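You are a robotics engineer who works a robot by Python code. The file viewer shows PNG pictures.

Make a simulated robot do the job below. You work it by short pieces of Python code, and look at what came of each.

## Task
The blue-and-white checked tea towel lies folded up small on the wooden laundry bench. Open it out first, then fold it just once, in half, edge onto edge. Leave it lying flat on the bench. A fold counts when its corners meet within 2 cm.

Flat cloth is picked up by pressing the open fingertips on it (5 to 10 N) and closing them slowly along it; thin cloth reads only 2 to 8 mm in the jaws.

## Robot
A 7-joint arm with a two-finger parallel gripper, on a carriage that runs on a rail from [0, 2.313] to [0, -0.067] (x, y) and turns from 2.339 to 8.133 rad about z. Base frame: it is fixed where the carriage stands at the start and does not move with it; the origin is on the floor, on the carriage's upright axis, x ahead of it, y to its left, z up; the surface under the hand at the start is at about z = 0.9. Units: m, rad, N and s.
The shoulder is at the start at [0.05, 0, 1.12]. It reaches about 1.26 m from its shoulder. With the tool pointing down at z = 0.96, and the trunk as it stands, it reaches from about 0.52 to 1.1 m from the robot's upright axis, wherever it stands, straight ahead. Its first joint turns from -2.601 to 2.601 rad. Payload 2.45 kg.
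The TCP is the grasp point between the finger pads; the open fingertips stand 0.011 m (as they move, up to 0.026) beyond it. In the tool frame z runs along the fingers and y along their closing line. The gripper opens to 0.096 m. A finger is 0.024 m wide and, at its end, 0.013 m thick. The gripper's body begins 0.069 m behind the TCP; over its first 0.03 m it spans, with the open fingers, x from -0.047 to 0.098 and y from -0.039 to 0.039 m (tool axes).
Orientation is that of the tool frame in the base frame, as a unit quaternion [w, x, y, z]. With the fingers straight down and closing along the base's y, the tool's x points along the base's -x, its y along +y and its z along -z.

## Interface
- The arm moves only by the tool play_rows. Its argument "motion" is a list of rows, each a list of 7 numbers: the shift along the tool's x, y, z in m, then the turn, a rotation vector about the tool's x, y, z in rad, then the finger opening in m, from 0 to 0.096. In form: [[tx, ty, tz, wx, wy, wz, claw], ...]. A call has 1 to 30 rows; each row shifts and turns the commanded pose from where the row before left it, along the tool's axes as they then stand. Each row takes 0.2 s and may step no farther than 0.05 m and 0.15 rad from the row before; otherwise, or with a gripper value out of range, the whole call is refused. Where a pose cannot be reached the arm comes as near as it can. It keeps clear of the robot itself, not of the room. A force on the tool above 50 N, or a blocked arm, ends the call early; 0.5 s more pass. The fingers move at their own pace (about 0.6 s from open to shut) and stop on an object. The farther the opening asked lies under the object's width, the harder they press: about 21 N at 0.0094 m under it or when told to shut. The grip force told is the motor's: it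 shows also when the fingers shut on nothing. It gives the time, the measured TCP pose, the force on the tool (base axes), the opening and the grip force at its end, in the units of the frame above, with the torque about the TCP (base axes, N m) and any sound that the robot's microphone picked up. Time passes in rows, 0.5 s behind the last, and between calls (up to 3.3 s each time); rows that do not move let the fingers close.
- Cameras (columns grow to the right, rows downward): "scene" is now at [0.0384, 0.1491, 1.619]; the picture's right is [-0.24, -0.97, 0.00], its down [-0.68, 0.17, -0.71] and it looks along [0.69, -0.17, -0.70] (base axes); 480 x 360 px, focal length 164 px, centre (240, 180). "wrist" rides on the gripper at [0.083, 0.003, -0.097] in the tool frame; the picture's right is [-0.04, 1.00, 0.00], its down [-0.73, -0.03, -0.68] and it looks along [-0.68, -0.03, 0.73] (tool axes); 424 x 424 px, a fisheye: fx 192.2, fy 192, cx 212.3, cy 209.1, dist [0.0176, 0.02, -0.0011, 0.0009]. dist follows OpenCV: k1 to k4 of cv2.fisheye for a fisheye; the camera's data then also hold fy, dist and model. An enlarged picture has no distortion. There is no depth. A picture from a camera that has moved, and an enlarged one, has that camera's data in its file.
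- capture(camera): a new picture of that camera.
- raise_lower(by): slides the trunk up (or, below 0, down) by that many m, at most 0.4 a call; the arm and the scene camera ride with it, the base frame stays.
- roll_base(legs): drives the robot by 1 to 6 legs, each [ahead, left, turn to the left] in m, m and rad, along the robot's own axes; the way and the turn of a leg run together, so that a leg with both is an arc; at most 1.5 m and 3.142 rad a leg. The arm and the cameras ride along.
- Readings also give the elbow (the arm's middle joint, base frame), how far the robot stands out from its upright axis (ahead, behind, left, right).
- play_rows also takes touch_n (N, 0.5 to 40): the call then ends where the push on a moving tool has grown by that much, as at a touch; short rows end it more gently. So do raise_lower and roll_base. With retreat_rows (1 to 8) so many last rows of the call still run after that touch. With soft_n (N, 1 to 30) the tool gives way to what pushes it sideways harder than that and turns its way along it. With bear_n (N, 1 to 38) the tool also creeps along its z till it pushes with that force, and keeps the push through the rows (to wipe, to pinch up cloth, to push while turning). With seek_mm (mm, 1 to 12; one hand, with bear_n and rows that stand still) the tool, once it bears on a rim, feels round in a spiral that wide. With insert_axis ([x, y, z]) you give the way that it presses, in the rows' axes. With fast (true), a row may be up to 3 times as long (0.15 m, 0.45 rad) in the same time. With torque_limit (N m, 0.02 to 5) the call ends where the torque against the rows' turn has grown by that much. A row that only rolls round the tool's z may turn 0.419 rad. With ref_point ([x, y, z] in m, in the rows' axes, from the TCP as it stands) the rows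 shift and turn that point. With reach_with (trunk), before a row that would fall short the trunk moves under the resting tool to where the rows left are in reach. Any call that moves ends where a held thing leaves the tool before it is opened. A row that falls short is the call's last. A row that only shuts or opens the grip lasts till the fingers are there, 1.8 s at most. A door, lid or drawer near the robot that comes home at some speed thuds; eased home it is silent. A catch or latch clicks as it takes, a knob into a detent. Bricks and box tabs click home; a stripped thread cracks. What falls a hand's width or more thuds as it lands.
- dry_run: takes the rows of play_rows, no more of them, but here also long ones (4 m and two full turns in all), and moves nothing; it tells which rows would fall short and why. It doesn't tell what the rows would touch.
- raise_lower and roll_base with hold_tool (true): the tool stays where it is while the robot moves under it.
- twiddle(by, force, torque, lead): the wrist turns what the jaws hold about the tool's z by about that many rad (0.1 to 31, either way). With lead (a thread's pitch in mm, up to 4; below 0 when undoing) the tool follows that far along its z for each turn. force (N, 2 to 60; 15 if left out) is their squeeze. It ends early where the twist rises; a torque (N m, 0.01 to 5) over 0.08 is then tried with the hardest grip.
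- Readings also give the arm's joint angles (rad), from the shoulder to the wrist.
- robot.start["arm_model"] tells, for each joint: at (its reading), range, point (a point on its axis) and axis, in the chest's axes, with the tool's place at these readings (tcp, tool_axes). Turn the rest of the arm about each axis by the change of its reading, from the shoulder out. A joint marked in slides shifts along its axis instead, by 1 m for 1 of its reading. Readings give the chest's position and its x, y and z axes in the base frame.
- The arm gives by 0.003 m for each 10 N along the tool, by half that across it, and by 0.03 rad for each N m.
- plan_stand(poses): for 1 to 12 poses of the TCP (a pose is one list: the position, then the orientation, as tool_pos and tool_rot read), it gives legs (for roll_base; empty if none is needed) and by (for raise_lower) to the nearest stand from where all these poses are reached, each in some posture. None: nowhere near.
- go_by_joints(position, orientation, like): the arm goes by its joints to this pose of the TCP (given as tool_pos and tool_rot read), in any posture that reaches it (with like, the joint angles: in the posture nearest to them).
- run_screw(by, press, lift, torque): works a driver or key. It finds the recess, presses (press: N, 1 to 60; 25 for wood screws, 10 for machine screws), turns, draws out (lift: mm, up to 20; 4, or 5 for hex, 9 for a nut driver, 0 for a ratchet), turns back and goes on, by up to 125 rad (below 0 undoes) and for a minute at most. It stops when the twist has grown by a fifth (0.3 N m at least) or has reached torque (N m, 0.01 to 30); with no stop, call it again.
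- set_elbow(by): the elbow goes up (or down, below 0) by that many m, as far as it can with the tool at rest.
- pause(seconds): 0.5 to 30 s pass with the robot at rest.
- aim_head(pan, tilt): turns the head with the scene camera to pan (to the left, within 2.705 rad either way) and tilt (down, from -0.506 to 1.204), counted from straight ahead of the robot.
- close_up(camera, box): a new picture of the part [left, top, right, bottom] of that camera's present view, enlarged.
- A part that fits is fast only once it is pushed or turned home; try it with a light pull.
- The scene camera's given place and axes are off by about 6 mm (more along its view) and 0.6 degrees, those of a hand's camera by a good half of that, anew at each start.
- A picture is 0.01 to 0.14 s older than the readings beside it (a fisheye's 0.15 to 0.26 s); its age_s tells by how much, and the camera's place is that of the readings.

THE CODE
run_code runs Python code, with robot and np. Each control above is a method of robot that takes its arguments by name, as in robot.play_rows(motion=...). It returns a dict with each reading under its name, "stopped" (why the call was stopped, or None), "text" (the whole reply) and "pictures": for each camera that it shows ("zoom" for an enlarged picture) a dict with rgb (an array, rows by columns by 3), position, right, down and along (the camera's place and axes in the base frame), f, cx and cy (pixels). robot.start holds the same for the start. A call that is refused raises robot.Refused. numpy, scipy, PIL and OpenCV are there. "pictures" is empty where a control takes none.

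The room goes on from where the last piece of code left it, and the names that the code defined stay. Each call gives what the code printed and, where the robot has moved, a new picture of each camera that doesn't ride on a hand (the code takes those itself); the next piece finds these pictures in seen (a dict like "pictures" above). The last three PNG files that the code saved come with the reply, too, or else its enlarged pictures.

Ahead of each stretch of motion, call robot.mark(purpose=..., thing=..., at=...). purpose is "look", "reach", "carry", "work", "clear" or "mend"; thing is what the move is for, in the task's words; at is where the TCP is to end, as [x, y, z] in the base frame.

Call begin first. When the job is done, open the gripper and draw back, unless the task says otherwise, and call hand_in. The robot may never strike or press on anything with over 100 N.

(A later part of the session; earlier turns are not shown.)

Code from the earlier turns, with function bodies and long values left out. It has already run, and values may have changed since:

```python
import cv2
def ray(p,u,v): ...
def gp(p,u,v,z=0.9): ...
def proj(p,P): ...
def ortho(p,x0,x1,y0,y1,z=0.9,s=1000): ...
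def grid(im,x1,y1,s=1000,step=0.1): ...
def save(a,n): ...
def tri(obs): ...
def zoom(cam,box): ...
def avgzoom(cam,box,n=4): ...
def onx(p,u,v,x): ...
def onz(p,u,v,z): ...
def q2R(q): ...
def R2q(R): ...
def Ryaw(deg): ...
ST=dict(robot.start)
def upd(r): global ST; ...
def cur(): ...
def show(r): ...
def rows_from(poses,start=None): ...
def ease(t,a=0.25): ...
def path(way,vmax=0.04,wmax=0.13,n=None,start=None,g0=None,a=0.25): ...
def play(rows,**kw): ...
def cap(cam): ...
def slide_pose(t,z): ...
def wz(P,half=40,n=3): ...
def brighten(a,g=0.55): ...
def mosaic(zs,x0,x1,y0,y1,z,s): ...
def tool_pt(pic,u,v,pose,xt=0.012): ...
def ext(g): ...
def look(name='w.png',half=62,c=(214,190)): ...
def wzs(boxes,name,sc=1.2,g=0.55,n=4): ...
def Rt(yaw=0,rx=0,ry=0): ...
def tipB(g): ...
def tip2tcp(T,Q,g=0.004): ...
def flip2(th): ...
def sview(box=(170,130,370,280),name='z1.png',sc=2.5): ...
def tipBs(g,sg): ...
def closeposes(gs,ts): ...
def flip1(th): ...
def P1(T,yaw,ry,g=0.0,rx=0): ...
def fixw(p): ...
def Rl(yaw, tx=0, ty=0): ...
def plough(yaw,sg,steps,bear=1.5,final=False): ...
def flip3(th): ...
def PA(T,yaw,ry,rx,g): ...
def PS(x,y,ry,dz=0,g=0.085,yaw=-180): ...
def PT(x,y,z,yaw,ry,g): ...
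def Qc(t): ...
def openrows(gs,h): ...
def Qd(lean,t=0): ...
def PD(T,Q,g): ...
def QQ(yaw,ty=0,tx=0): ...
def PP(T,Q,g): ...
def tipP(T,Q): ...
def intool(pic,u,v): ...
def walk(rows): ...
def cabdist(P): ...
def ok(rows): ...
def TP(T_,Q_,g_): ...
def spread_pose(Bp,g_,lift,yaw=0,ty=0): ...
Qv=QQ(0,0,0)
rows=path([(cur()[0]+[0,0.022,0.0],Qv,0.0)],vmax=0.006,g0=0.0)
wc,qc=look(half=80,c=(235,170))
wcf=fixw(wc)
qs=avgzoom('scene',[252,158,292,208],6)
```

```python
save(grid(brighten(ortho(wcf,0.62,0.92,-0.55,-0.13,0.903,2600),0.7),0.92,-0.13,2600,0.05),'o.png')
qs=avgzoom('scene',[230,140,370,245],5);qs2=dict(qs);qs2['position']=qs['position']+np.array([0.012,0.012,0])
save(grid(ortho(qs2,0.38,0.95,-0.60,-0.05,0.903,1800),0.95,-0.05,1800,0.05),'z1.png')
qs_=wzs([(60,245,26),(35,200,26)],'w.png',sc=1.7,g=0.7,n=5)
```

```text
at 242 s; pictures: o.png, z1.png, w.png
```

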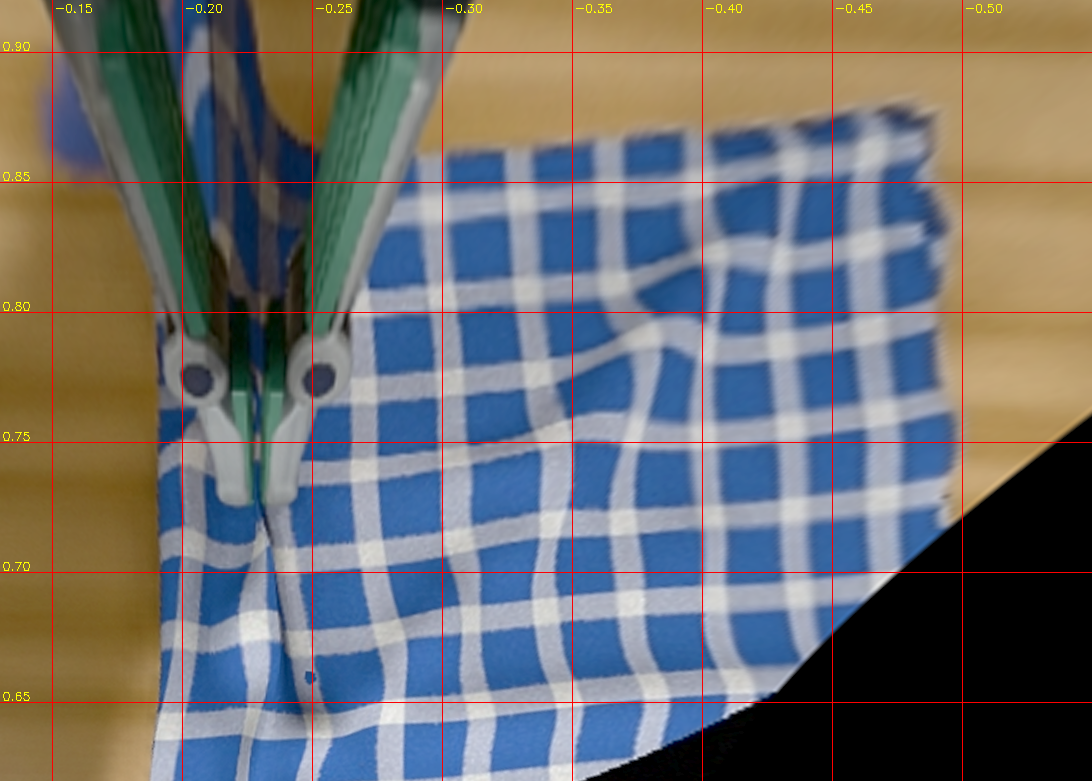

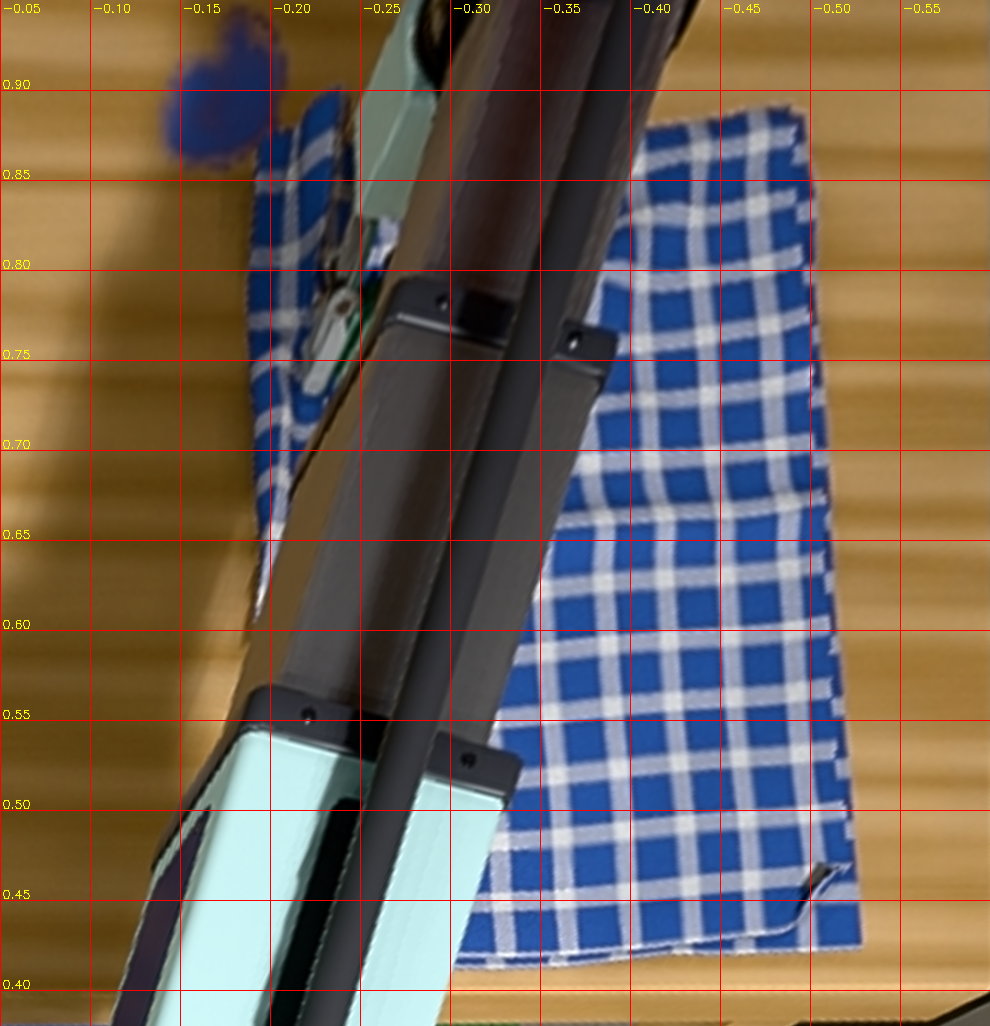

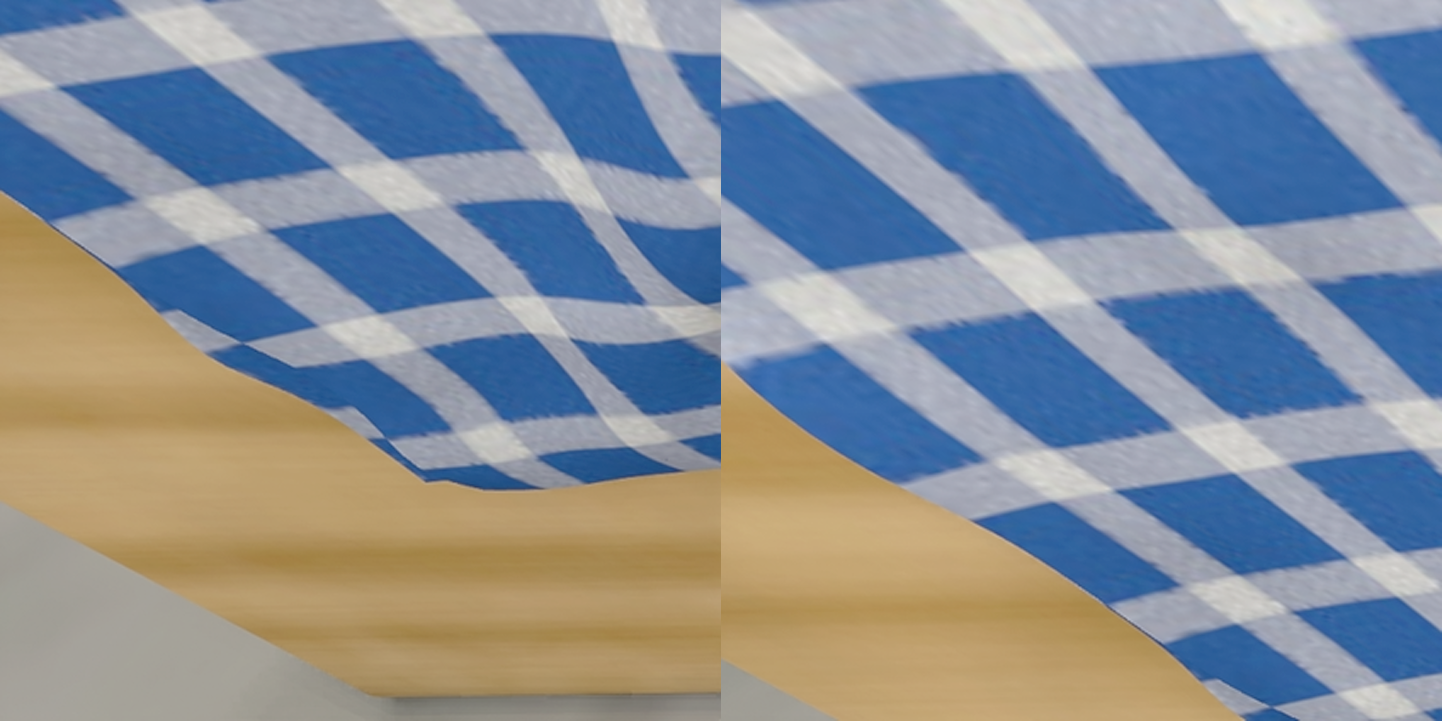

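```python
def spread2(Bp,g_,t_=0.4,yaw=0,ty=0):
    Q_=QQ(yaw,ty,-t_);return (np.asarray(Bp)-Q_.apply(tipBs(g_,-1)),Q_,g_)
pp,RR=cur();Bp=pp+RR.apply(tipBs(0.002,-1));print(Bp)
robot.mark(purpose='work',thing='tea towel: feed the pleat into the fold',at=[float(x) for x in spread2(Bp,0.06)[0]])
poses=[spread2(Bp,g_) for g_ in [0.007,0.007,0.007,0.007,0.011,0.015,0.019,0.023,0.027,0.027,0.027]]
play(rows_from(poses),bear_n=6)
pp,RR=cur();g_=ST['finger_gap'];print('pin',pp+RR.apply(tipBs(g_,-1)),'sweeper',pp+RR.apply(tipBs(g_,1)))
wc,qc=look(half=80,c=(235,170));wcf=fixw(wc);qcf=fixw(qc)
qs=avgzoom('scene',[252,158,292,208],6);save(brighten(cv2.resize(qs['rgb'],None,fx=2.4,fy=2.4,interpolation=cv2.INTER_CUBIC),0.6),'z1.png')
```

```text
[ 0.73324019 -0.23234741  0.90871936]
{'stopped': None, 'time': 244.7, 'tool_pos': [0.7332, -0.2166, 0.9287], 'tool_rot': [0.002, 0.002, 1.0, 0.002], 'force': [-0.3, -2.3, 5.4], 'ft_torque': [-0.08, -0.01, 0.0], 'finger_gap': 0.0272, 'grip_force': 0.1, 'joint angles': [0.265, 1.606, 0.126, 0.124, 0.003, -1.604, -0.267]}
pin [ 0.73323348 -0.23409639  0.90274599] sweeper [ 0.733374   -0.19889695  0.90288707]
at 245 s; pictures: scene, w.png, z1.png
```

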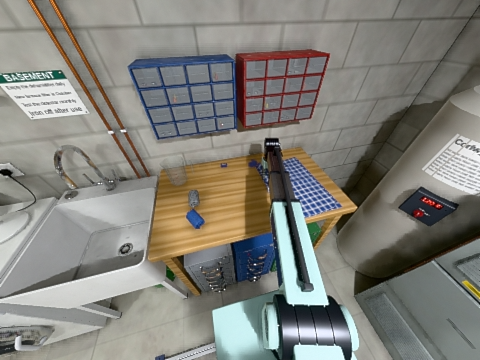

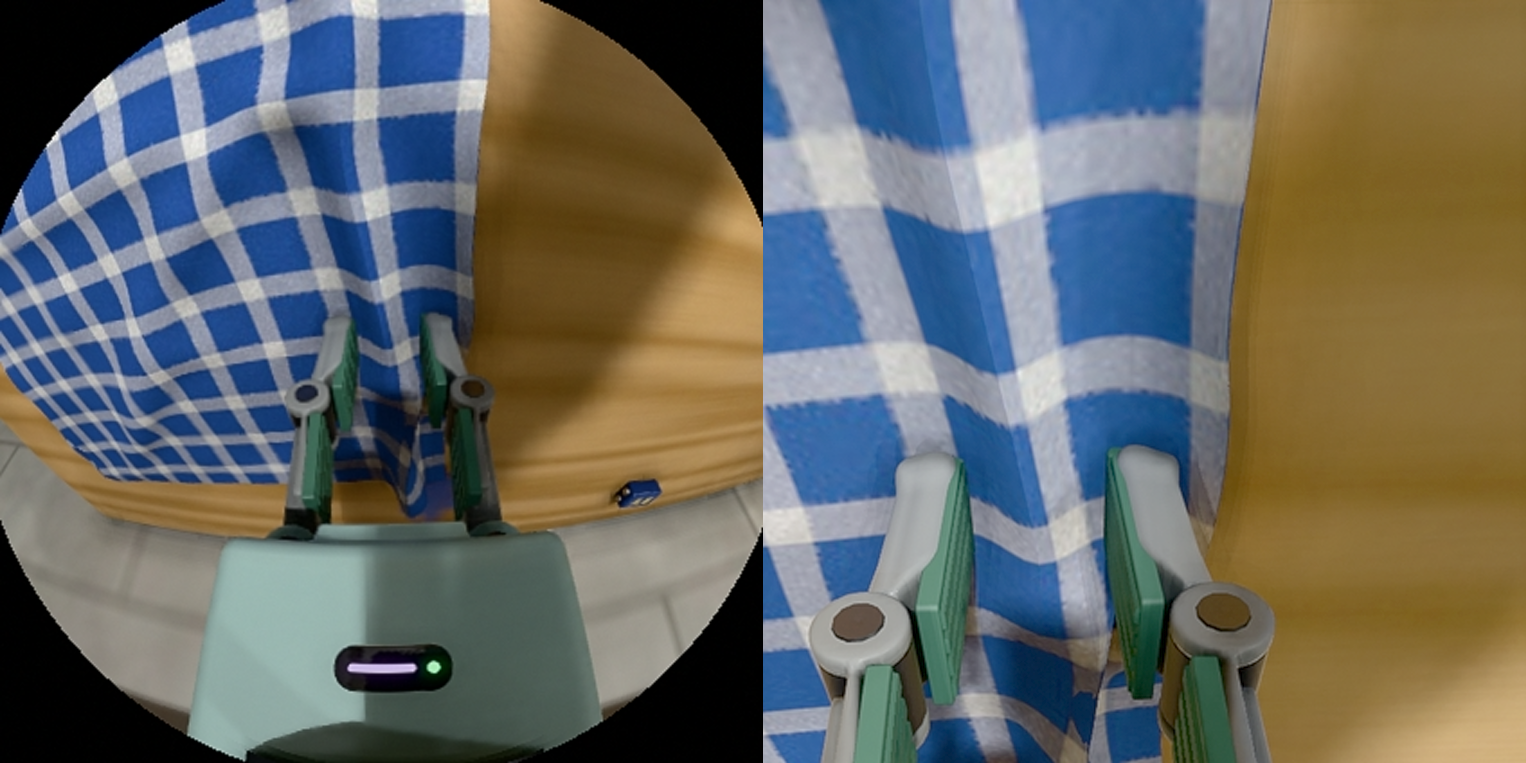

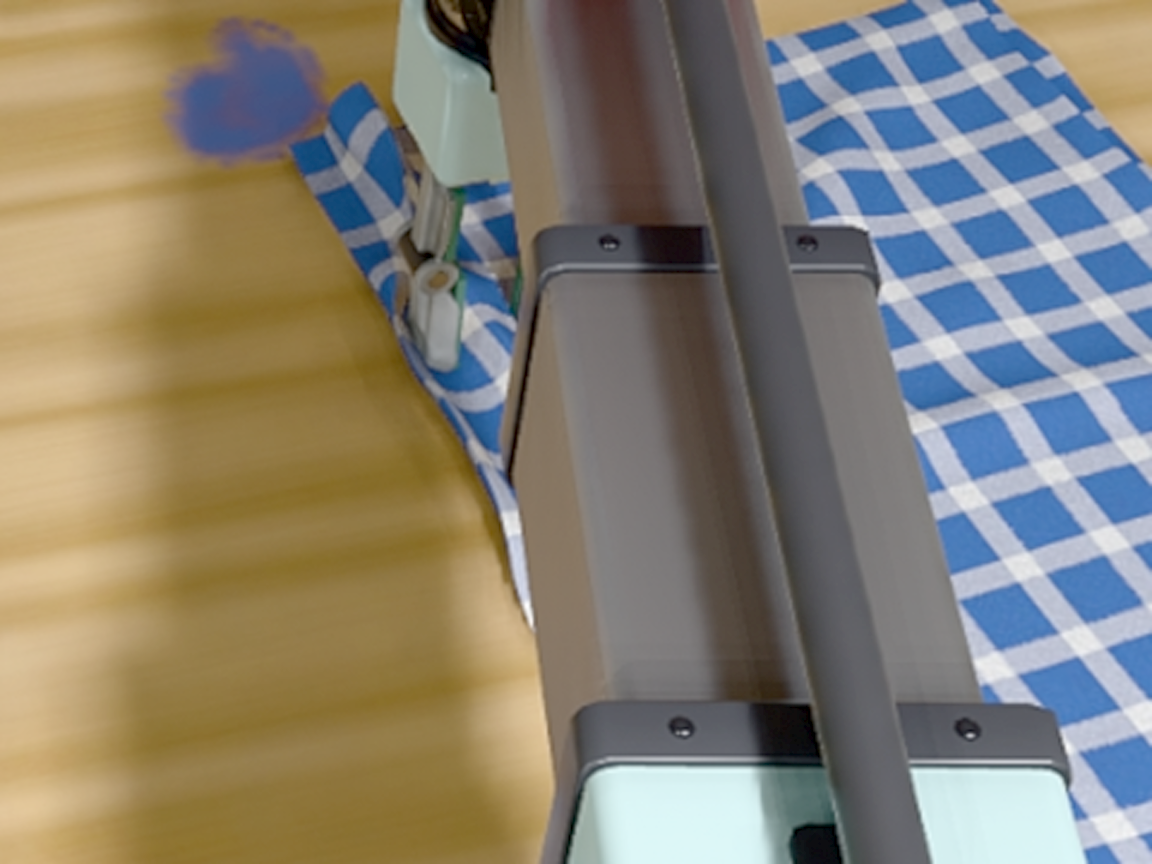

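```python
pp,RR=cur();Bp=pp+RR.apply(tipBs(0.027,-1))
poses=[spread2(Bp,g_) for g_ in [0.031,0.035,0.039,0.043,0.047,0.051,0.055]]
play(rows_from(poses),bear_n=6)
pp,RR=cur();g_=ST['finger_gap'];print('pin',pp+RR.apply(tipBs(g_,-1)),'sweeper',pp+RR.apply(tipBs(g_,1)))
wc,qc=look(half=80,c=(235,190));wcf=fixw(wc);qcf=fixw(qc)
qs=avgzoom('scene',[252,158,292,208],6);save(brighten(cv2.resize(qs['rgb'],None,fx=2.4,fy=2.4,interpolation=cv2.INTER_CUBIC),0.6),'z1.png')
save(grid(brighten(ortho(wcf,0.62,0.92,-0.55,-0.13,0.903,2600),0.7),0.92,-0.13,2600,0.05),'o.png')
```

```text
{'stopped': None, 'time': 246.7, 'tool_pos': [0.7324, -0.2016, 0.9261], 'tool_rot': [-0.002, 0.0, 1.0, 0.001], 'force': [-0.7, -1.8, 4.1], 'ft_torque': [-0.17, -0.01, 0.02], 'finger_gap': 0.0552, 'grip_force': 1.3, 'joint angles': [0.244, 1.602, 0.124, 0.124, 0.0, -1.606, -0.25]}
pin [ 0.73230397 -0.23315198  0.90206072] sweeper [ 0.73230422 -0.16995211  0.90218712]
at 247 s; pictures: scene, w.png, z1.png, o.png
```

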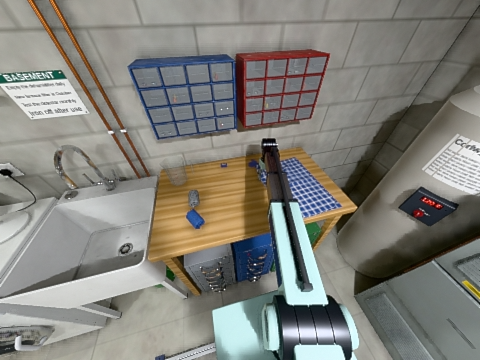

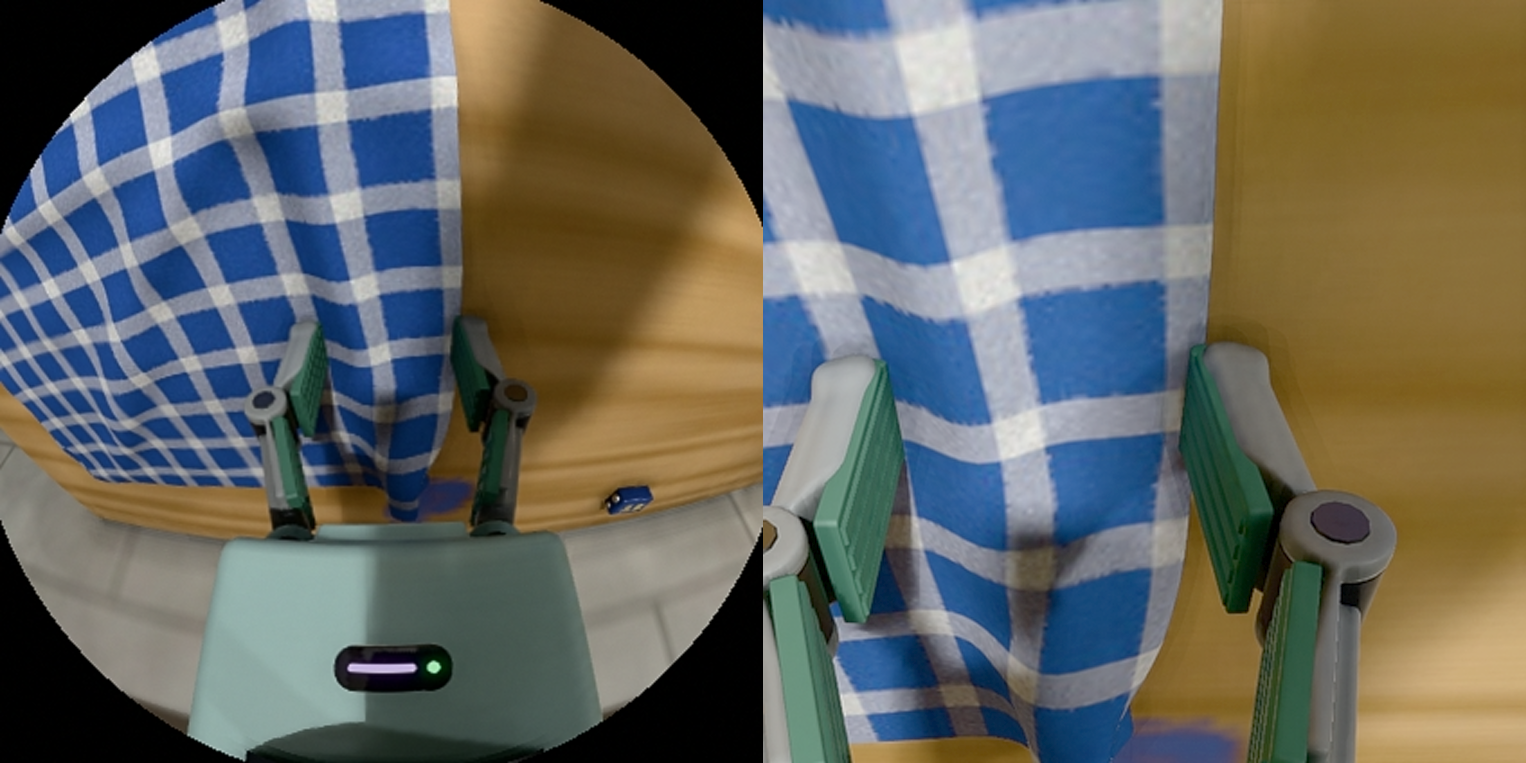

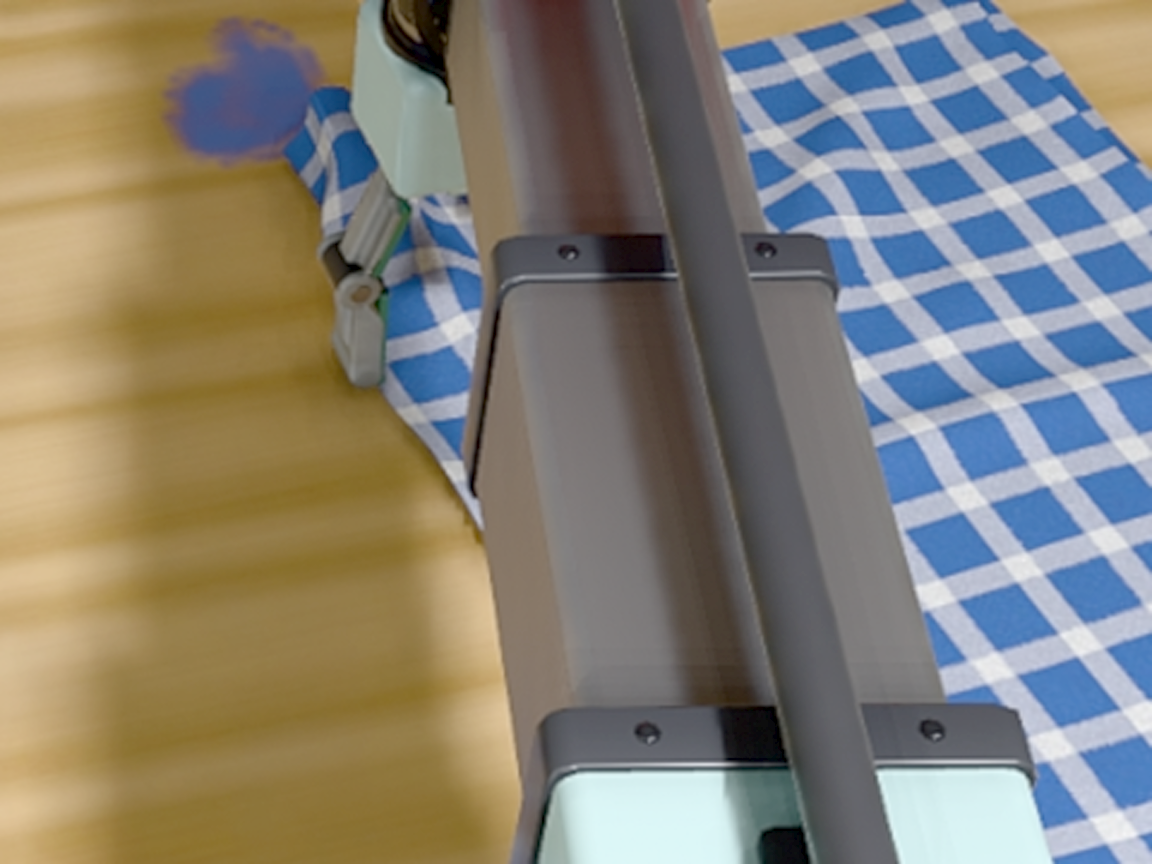

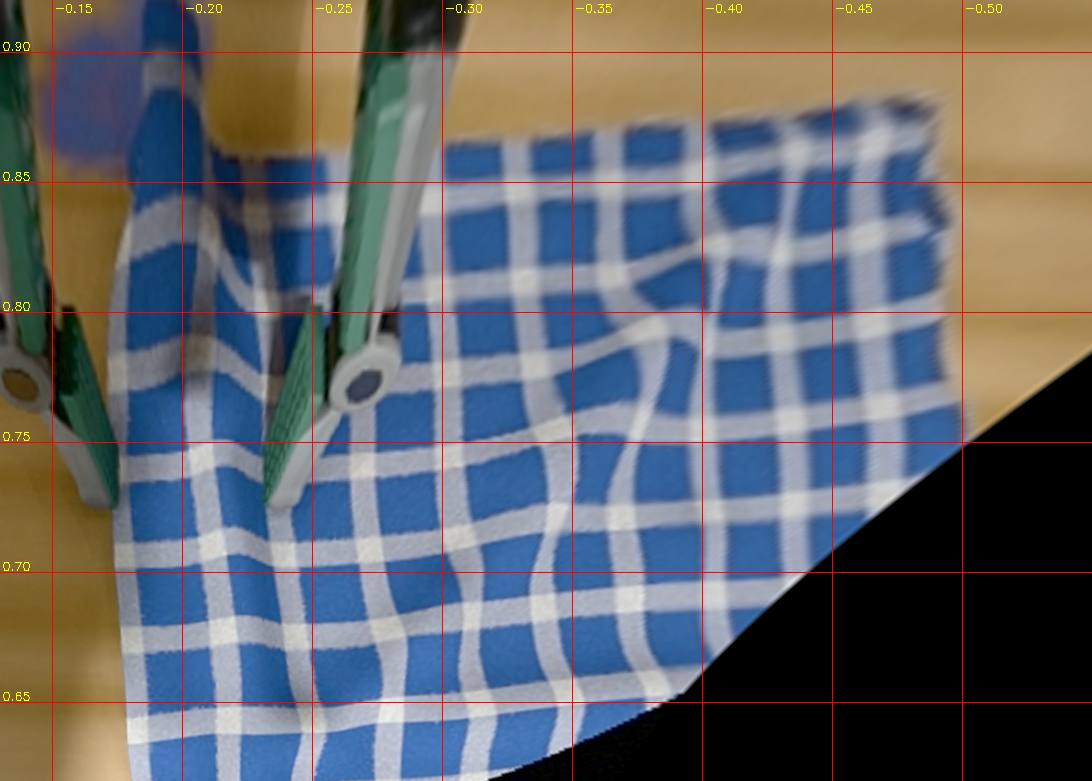

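```python
Ql=QQ(0,-15,0)
way=[TP((0.736,-0.2,0.922),QQ(0,-2,0),0.055),TP((0.775,-0.198,0.945),QQ(0,-11,0),0.055),TP((0.805,-0.196,0.948),Ql,0.055)]
rows=path(way,vmax=0.022,wmax=0.08);print(len(rows),min(cabdist(a_-b_.apply([0,0,0.217])) for a_,b_ in walk(rows)))
if ok(rows):
    robot.mark(purpose='reach',thing='loop at the far end of the fold',at=[float(x) for x in way[-1][0]])
    play(rows)
    wc,qc=look(half=62,c=(214,180));wcf=fixw(wc);qcf=fixw(qc)
    qs=avgzoom('scene',[254,160,284,190],8);save(brighten(cv2.resize(qs['rgb'],None,fx=2.4,fy=2.4,interpolation=cv2.INTER_CUBIC),0.6),'z1.png')
```

```text
6 0.07905587597968797
{'stopped': None, 'time': 248.4, 'tool_pos': [0.7997, -0.1944, 0.9677], 'tool_rot': [0.128, 0.0, 0.992, 0.003], 'force': [0.9, 0.7, -0.4], 'ft_torque': [0.0, 0.03, -0.03], 'finger_gap': 0.0547, 'grip_force': 0.0, 'joint angles': [0.234, 1.651, 0.129, 0.129, 0.066, -1.401, -0.243]}
at 248 s; pictures: scene, w.png, z1.png
```

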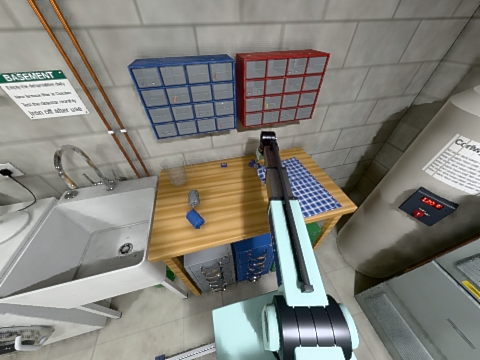

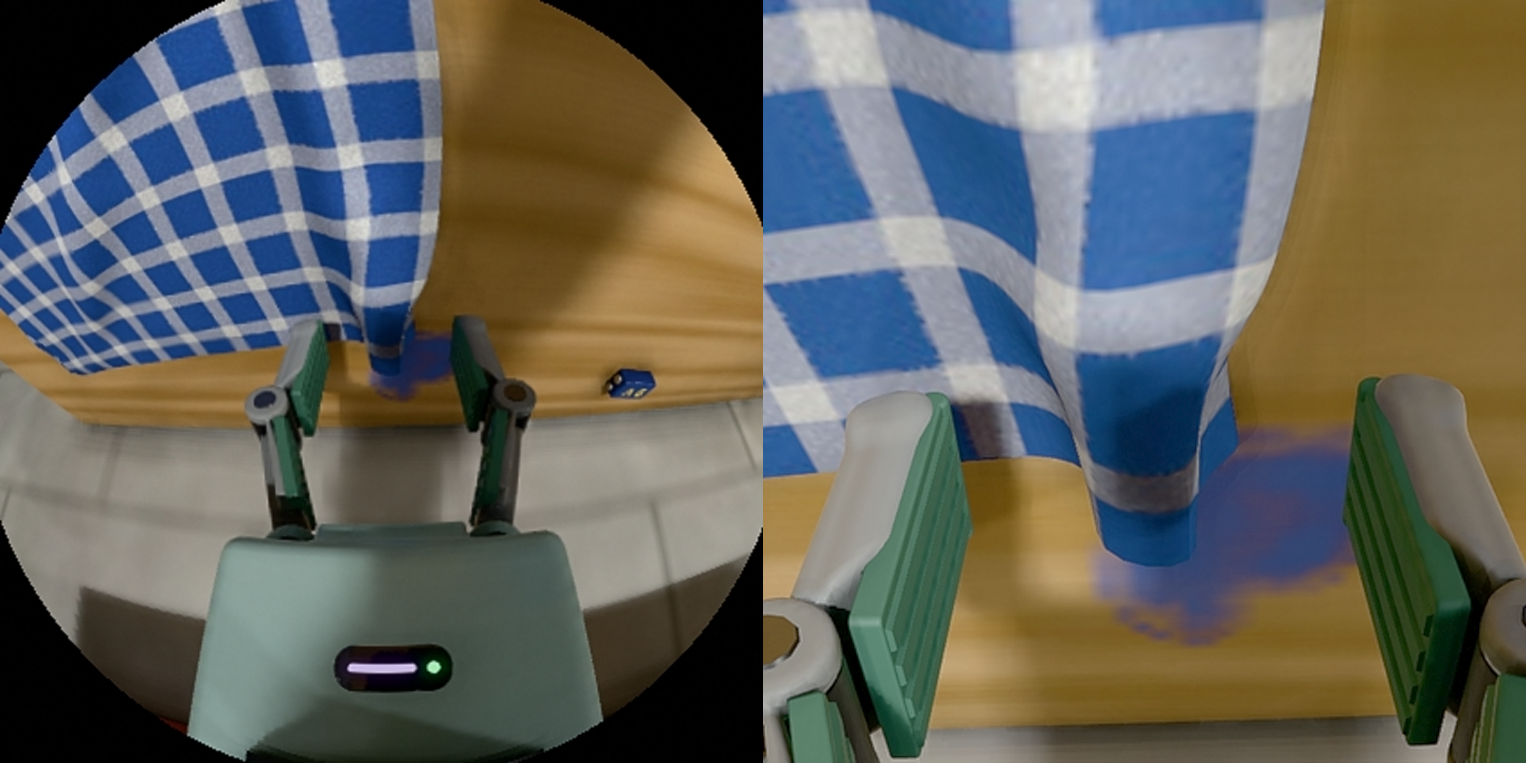

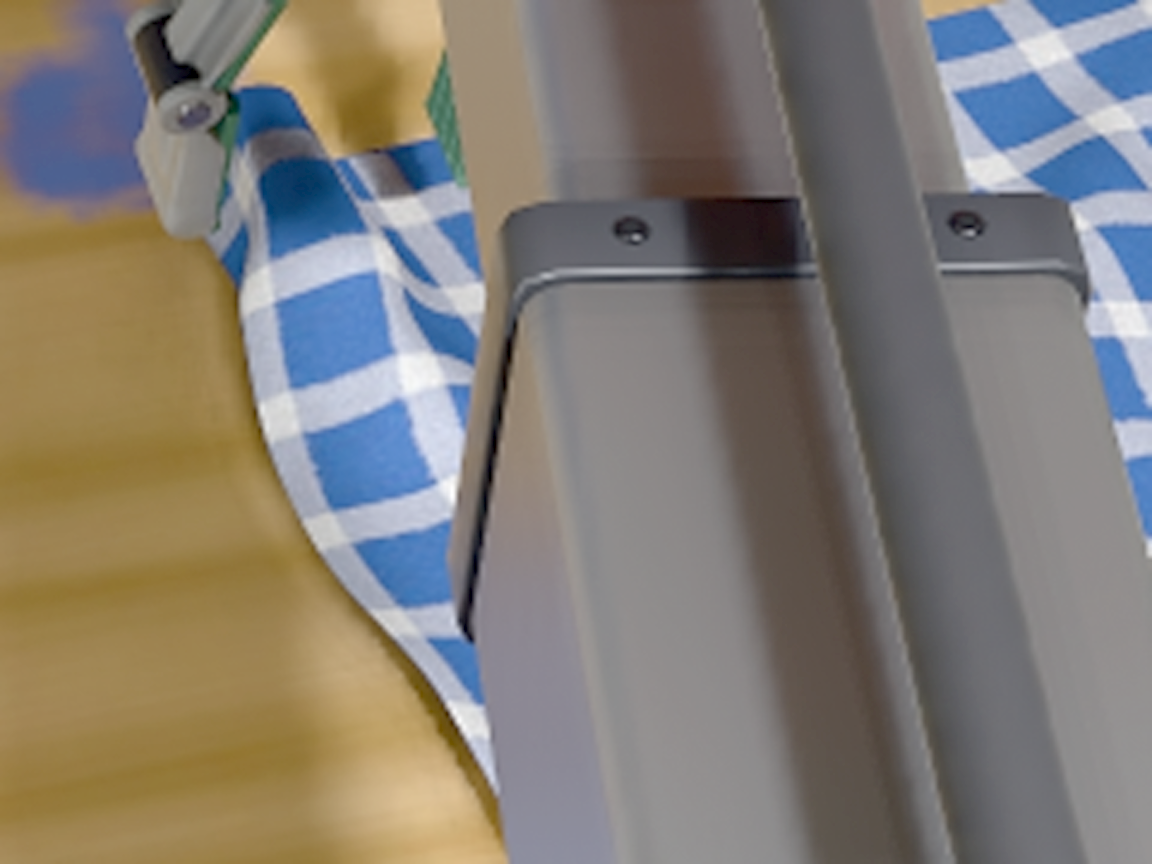

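```python
qs2=dict(qs)
# local calibration of the scene camera on a flat crossing
Pf=gp(qcf,(985-763)/1.8,388/1.8,0.903);Ps=gp(qs,405/2.4,212/2.4,0.903);print(Pf.round(4),Ps.round(4))
qs2['position']=qs['position']+(Pf-Ps)
for nm,a_,b_ in [('apex1',(283,148),(1145,492)),('apex2',(315,265),(1150,320)),('s9x2',(385,250),(1055,315)),('s10x2',(258,288),(1245,290)),('s9x3',(420,375),(1055,90)),('s10x3',(280,420),(1290,45)),('edge',(265,88),(1150,565))]:
    X_,r_=tri([(qs2,a_[0]/2.4,a_[1]/2.4),(qcf,(b_[0]-763)/1.8,b_[1]/1.8)]);print(nm,X_.round(3),np.round(r_,4))
print('F far',gp(qcf,(1238-763)/1.8,443/1.8,0.903).round(3),'far edge',gp(qcf,(1020-763)/1.8,458/1.8,0.903).round(3))
```

```text
[ 0.8419 -0.2271  0.903 ] [ 0.8261 -0.2408  0.903 ]
apex1 [ 0.848 -0.197  0.924] [0.0003 0.0003]
apex2 [ 0.817 -0.195  0.914] [0.0007 0.0007]
s9x2 [ 0.81  -0.21   0.919] [0.0016 0.0016]
s10x2 [ 0.811 -0.18   0.914] [0.0012 0.0012]
s9x3 [ 0.775 -0.206  0.914] [0.0011 0.0011]
s10x3 [ 0.776 -0.174  0.906] [0.0017 0.0017]
edge [ 0.861 -0.197  0.932] [0.0003 0.0003]
F far [ 0.861 -0.178  0.903] far edge [ 0.864 -0.223  0.903]
at 248 s; pictures: none, as the robot has not moved
```

```python
way=[TP((0.836,-0.211,0.941),QQ(0,-22,0),0.022),TP((0.842,-0.212,0.925),QQ(0,-17,-0.4),0.022),TP((0.842,-0.212,0.9095),QQ(0,-12,-0.4),0.022)]
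rows=path(way,vmax=0.016,wmax=0.06);print(len(rows),min(cabdist(a_-b_.apply([0,0,0.217])) for a_,b_ in walk(rows)))
if ok(rows):
    play(rows)
    wc,qc=look(half=62,c=(214,180));wcf=fixw(wc);qcf=fixw(qc)
    qs=avgzoom('scene',[254,160,284,190],8);save(brighten(cv2.resize(qs['rgb'],None,fx=2.4,fy=2.4,interpolation=cv2.INTER_CUBIC),0.6),'z1.png')
```

```text
7 0.05758894003450063
{'stopped': None, 'time': 250.3, 'tool_pos': [0.8364, -0.2129, 0.9353], 'tool_rot': [0.108, -0.001, 0.994, 0.006], 'force': [-0.3, 0.0, 0.8], 'ft_torque': [0.06, 0.02, -0.02], 'finger_gap': 0.0218, 'grip_force': 0.1, 'joint angles': [0.244, 1.606, 0.152, 0.152, 0.066, -1.4, -0.255]}
at 251 s; pictures: scene, w.png, z1.png
```

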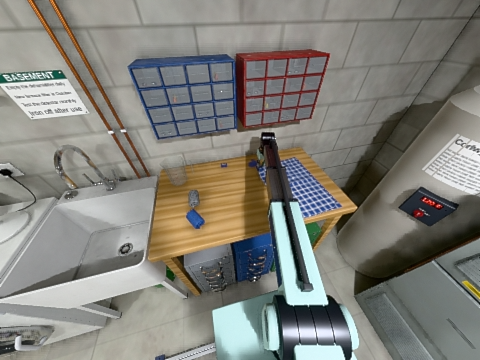

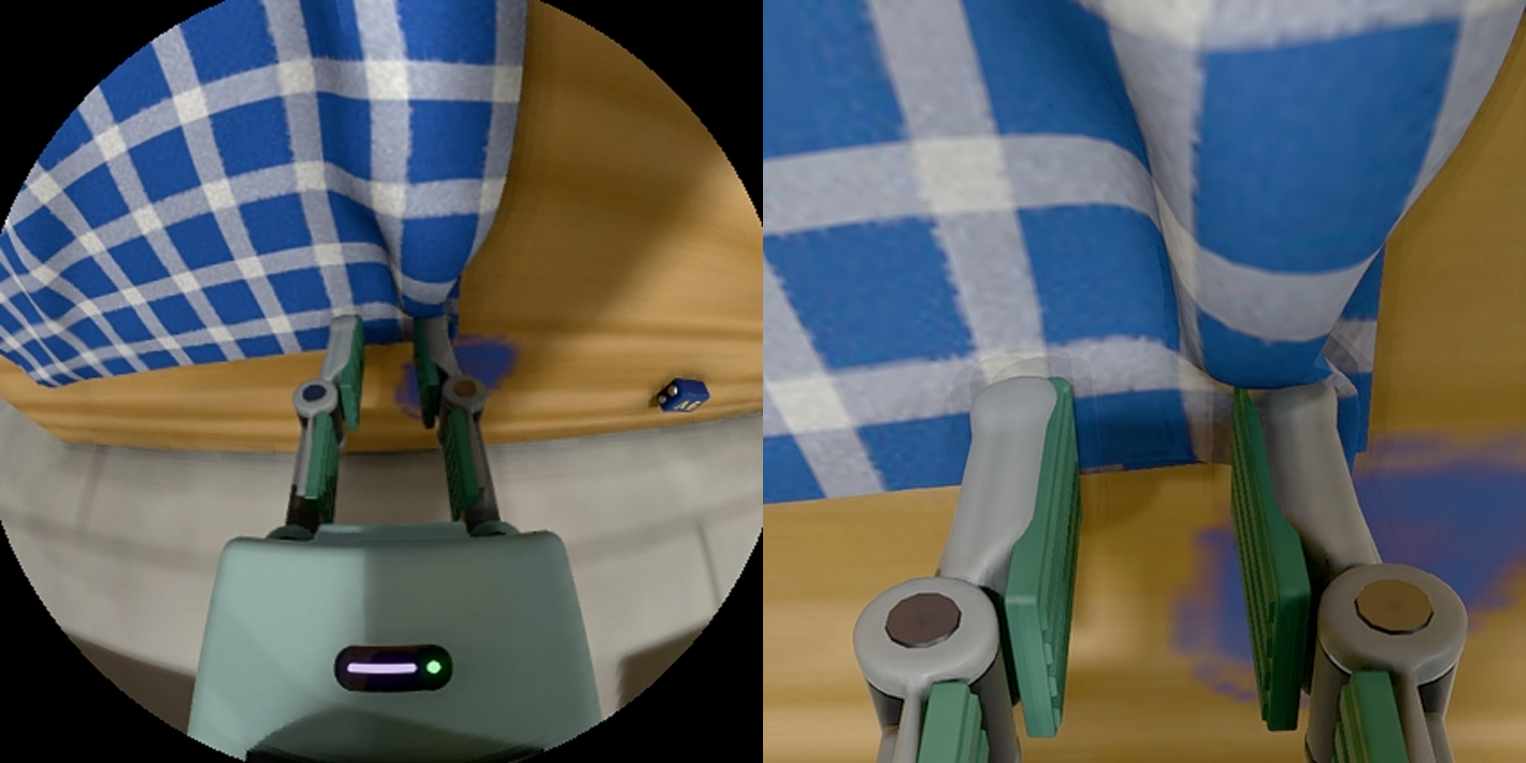

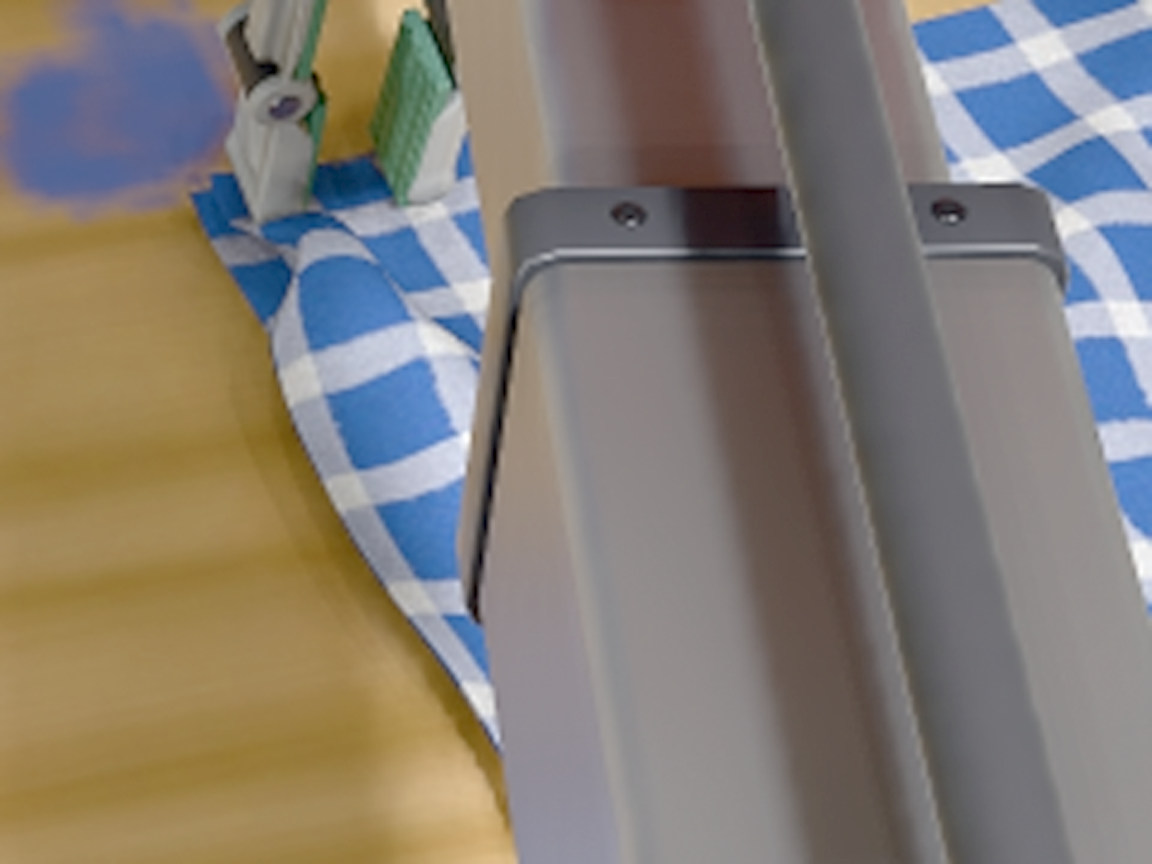

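```python
qs_=wzs([(236,176,26)],'w.png',sc=2.4,g=0.6,n=6)
qs=avgzoom('scene',[254,163,272,178],10);save(brighten(cv2.resize(qs['rgb'],None,fx=2.2,fy=2.2,interpolation=cv2.INTER_CUBIC),0.6),'z1.png')
```

```text
at 251 s; pictures: w.png, z1.png
```

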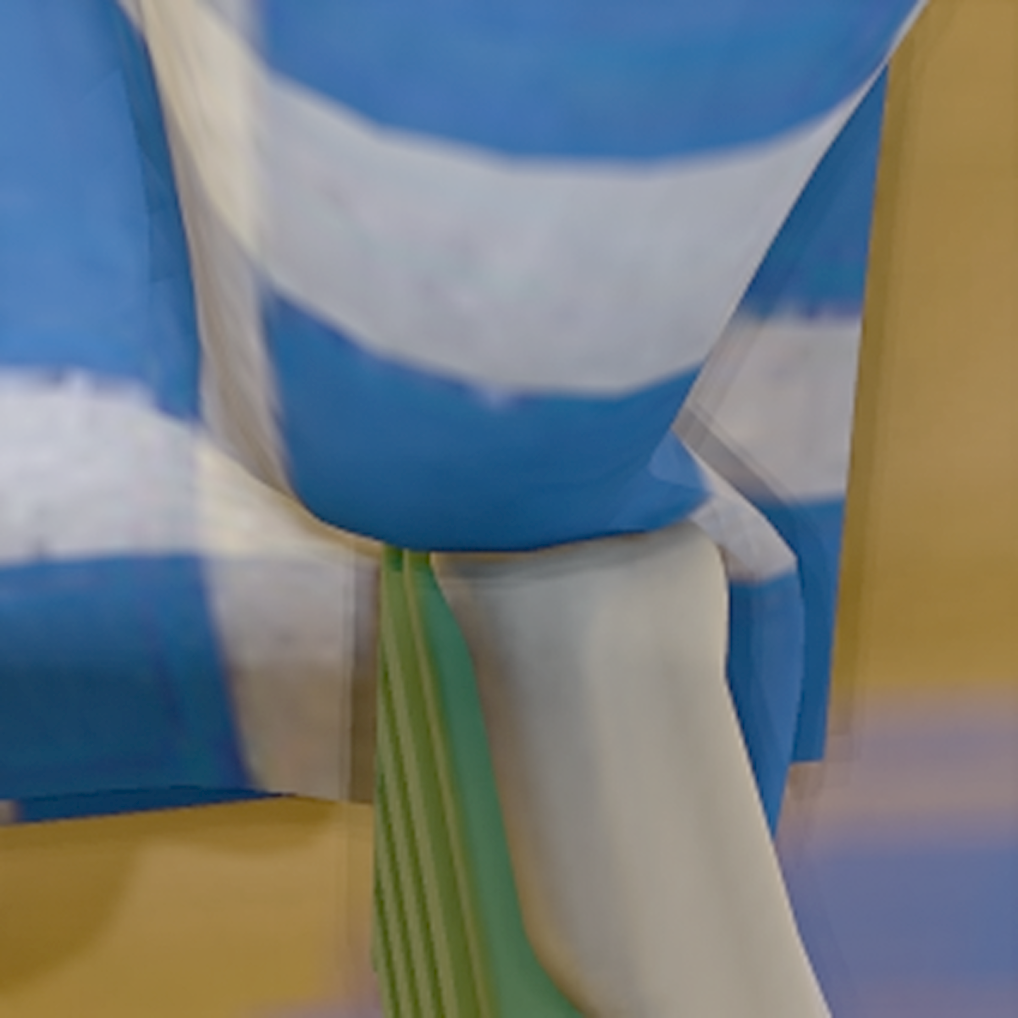

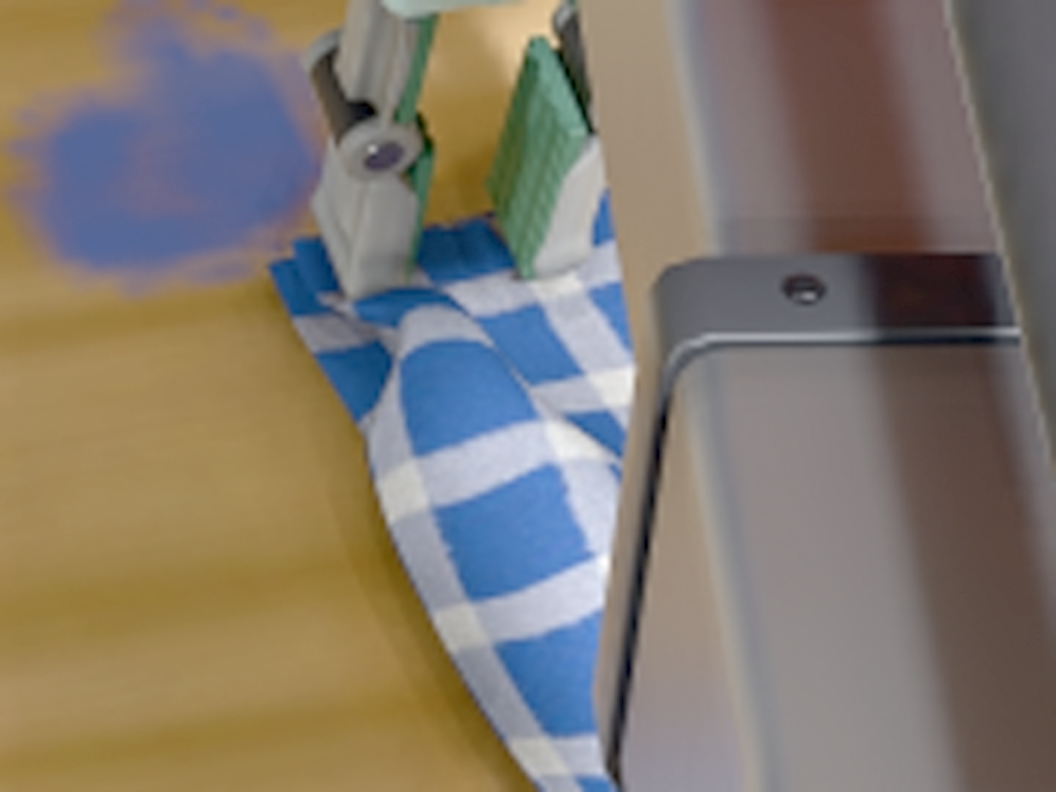

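```python
way=[TP((0.846,-0.213,0.928),QQ(0,-20,0),0.024),TP((0.832,-0.217,0.940),QQ(0,-21,0),0.029),TP((0.814,-0.2215,0.931),QQ(0,-14,-0.4),0.029)]
rows=path(way,vmax=0.016,wmax=0.07);print(len(rows),min(cabdist(a_-b_.apply([0,0,0.217])) for a_,b_ in walk(rows)))
if ok(rows):
    robot.mark(purpose='mend',thing='loop at the far end of the fold',at=[0.808,-0.2215,0.928])
    play(rows)
    wc,qc=look(half=62,c=(214,180));wcf=fixw(wc);qcf=fixw(qc)
    qs=avgzoom('scene',[254,160,284,190],8);save(brighten(cv2.resize(qs['rgb'],None,fx=2.4,fy=2.4,interpolation=cv2.INTER_CUBIC),0.6),'z1.png')
```

```text
7 0.05908811225334973
{'stopped': None, 'time': 252.6, 'tool_pos': [0.8097, -0.2225, 0.9563], 'tool_rot': [0.12, 0.001, 0.993, 0.002], 'force': [0.5, 0.1, 0.2], 'ft_torque': [0.02, 0.01, -0.01], 'finger_gap': 0.0293, 'grip_force': 0.1, 'joint angles': [0.265, 1.635, 0.138, 0.138, 0.07, -1.403, -0.271]}
at 253 s; pictures: scene, w.png, z1.png
```

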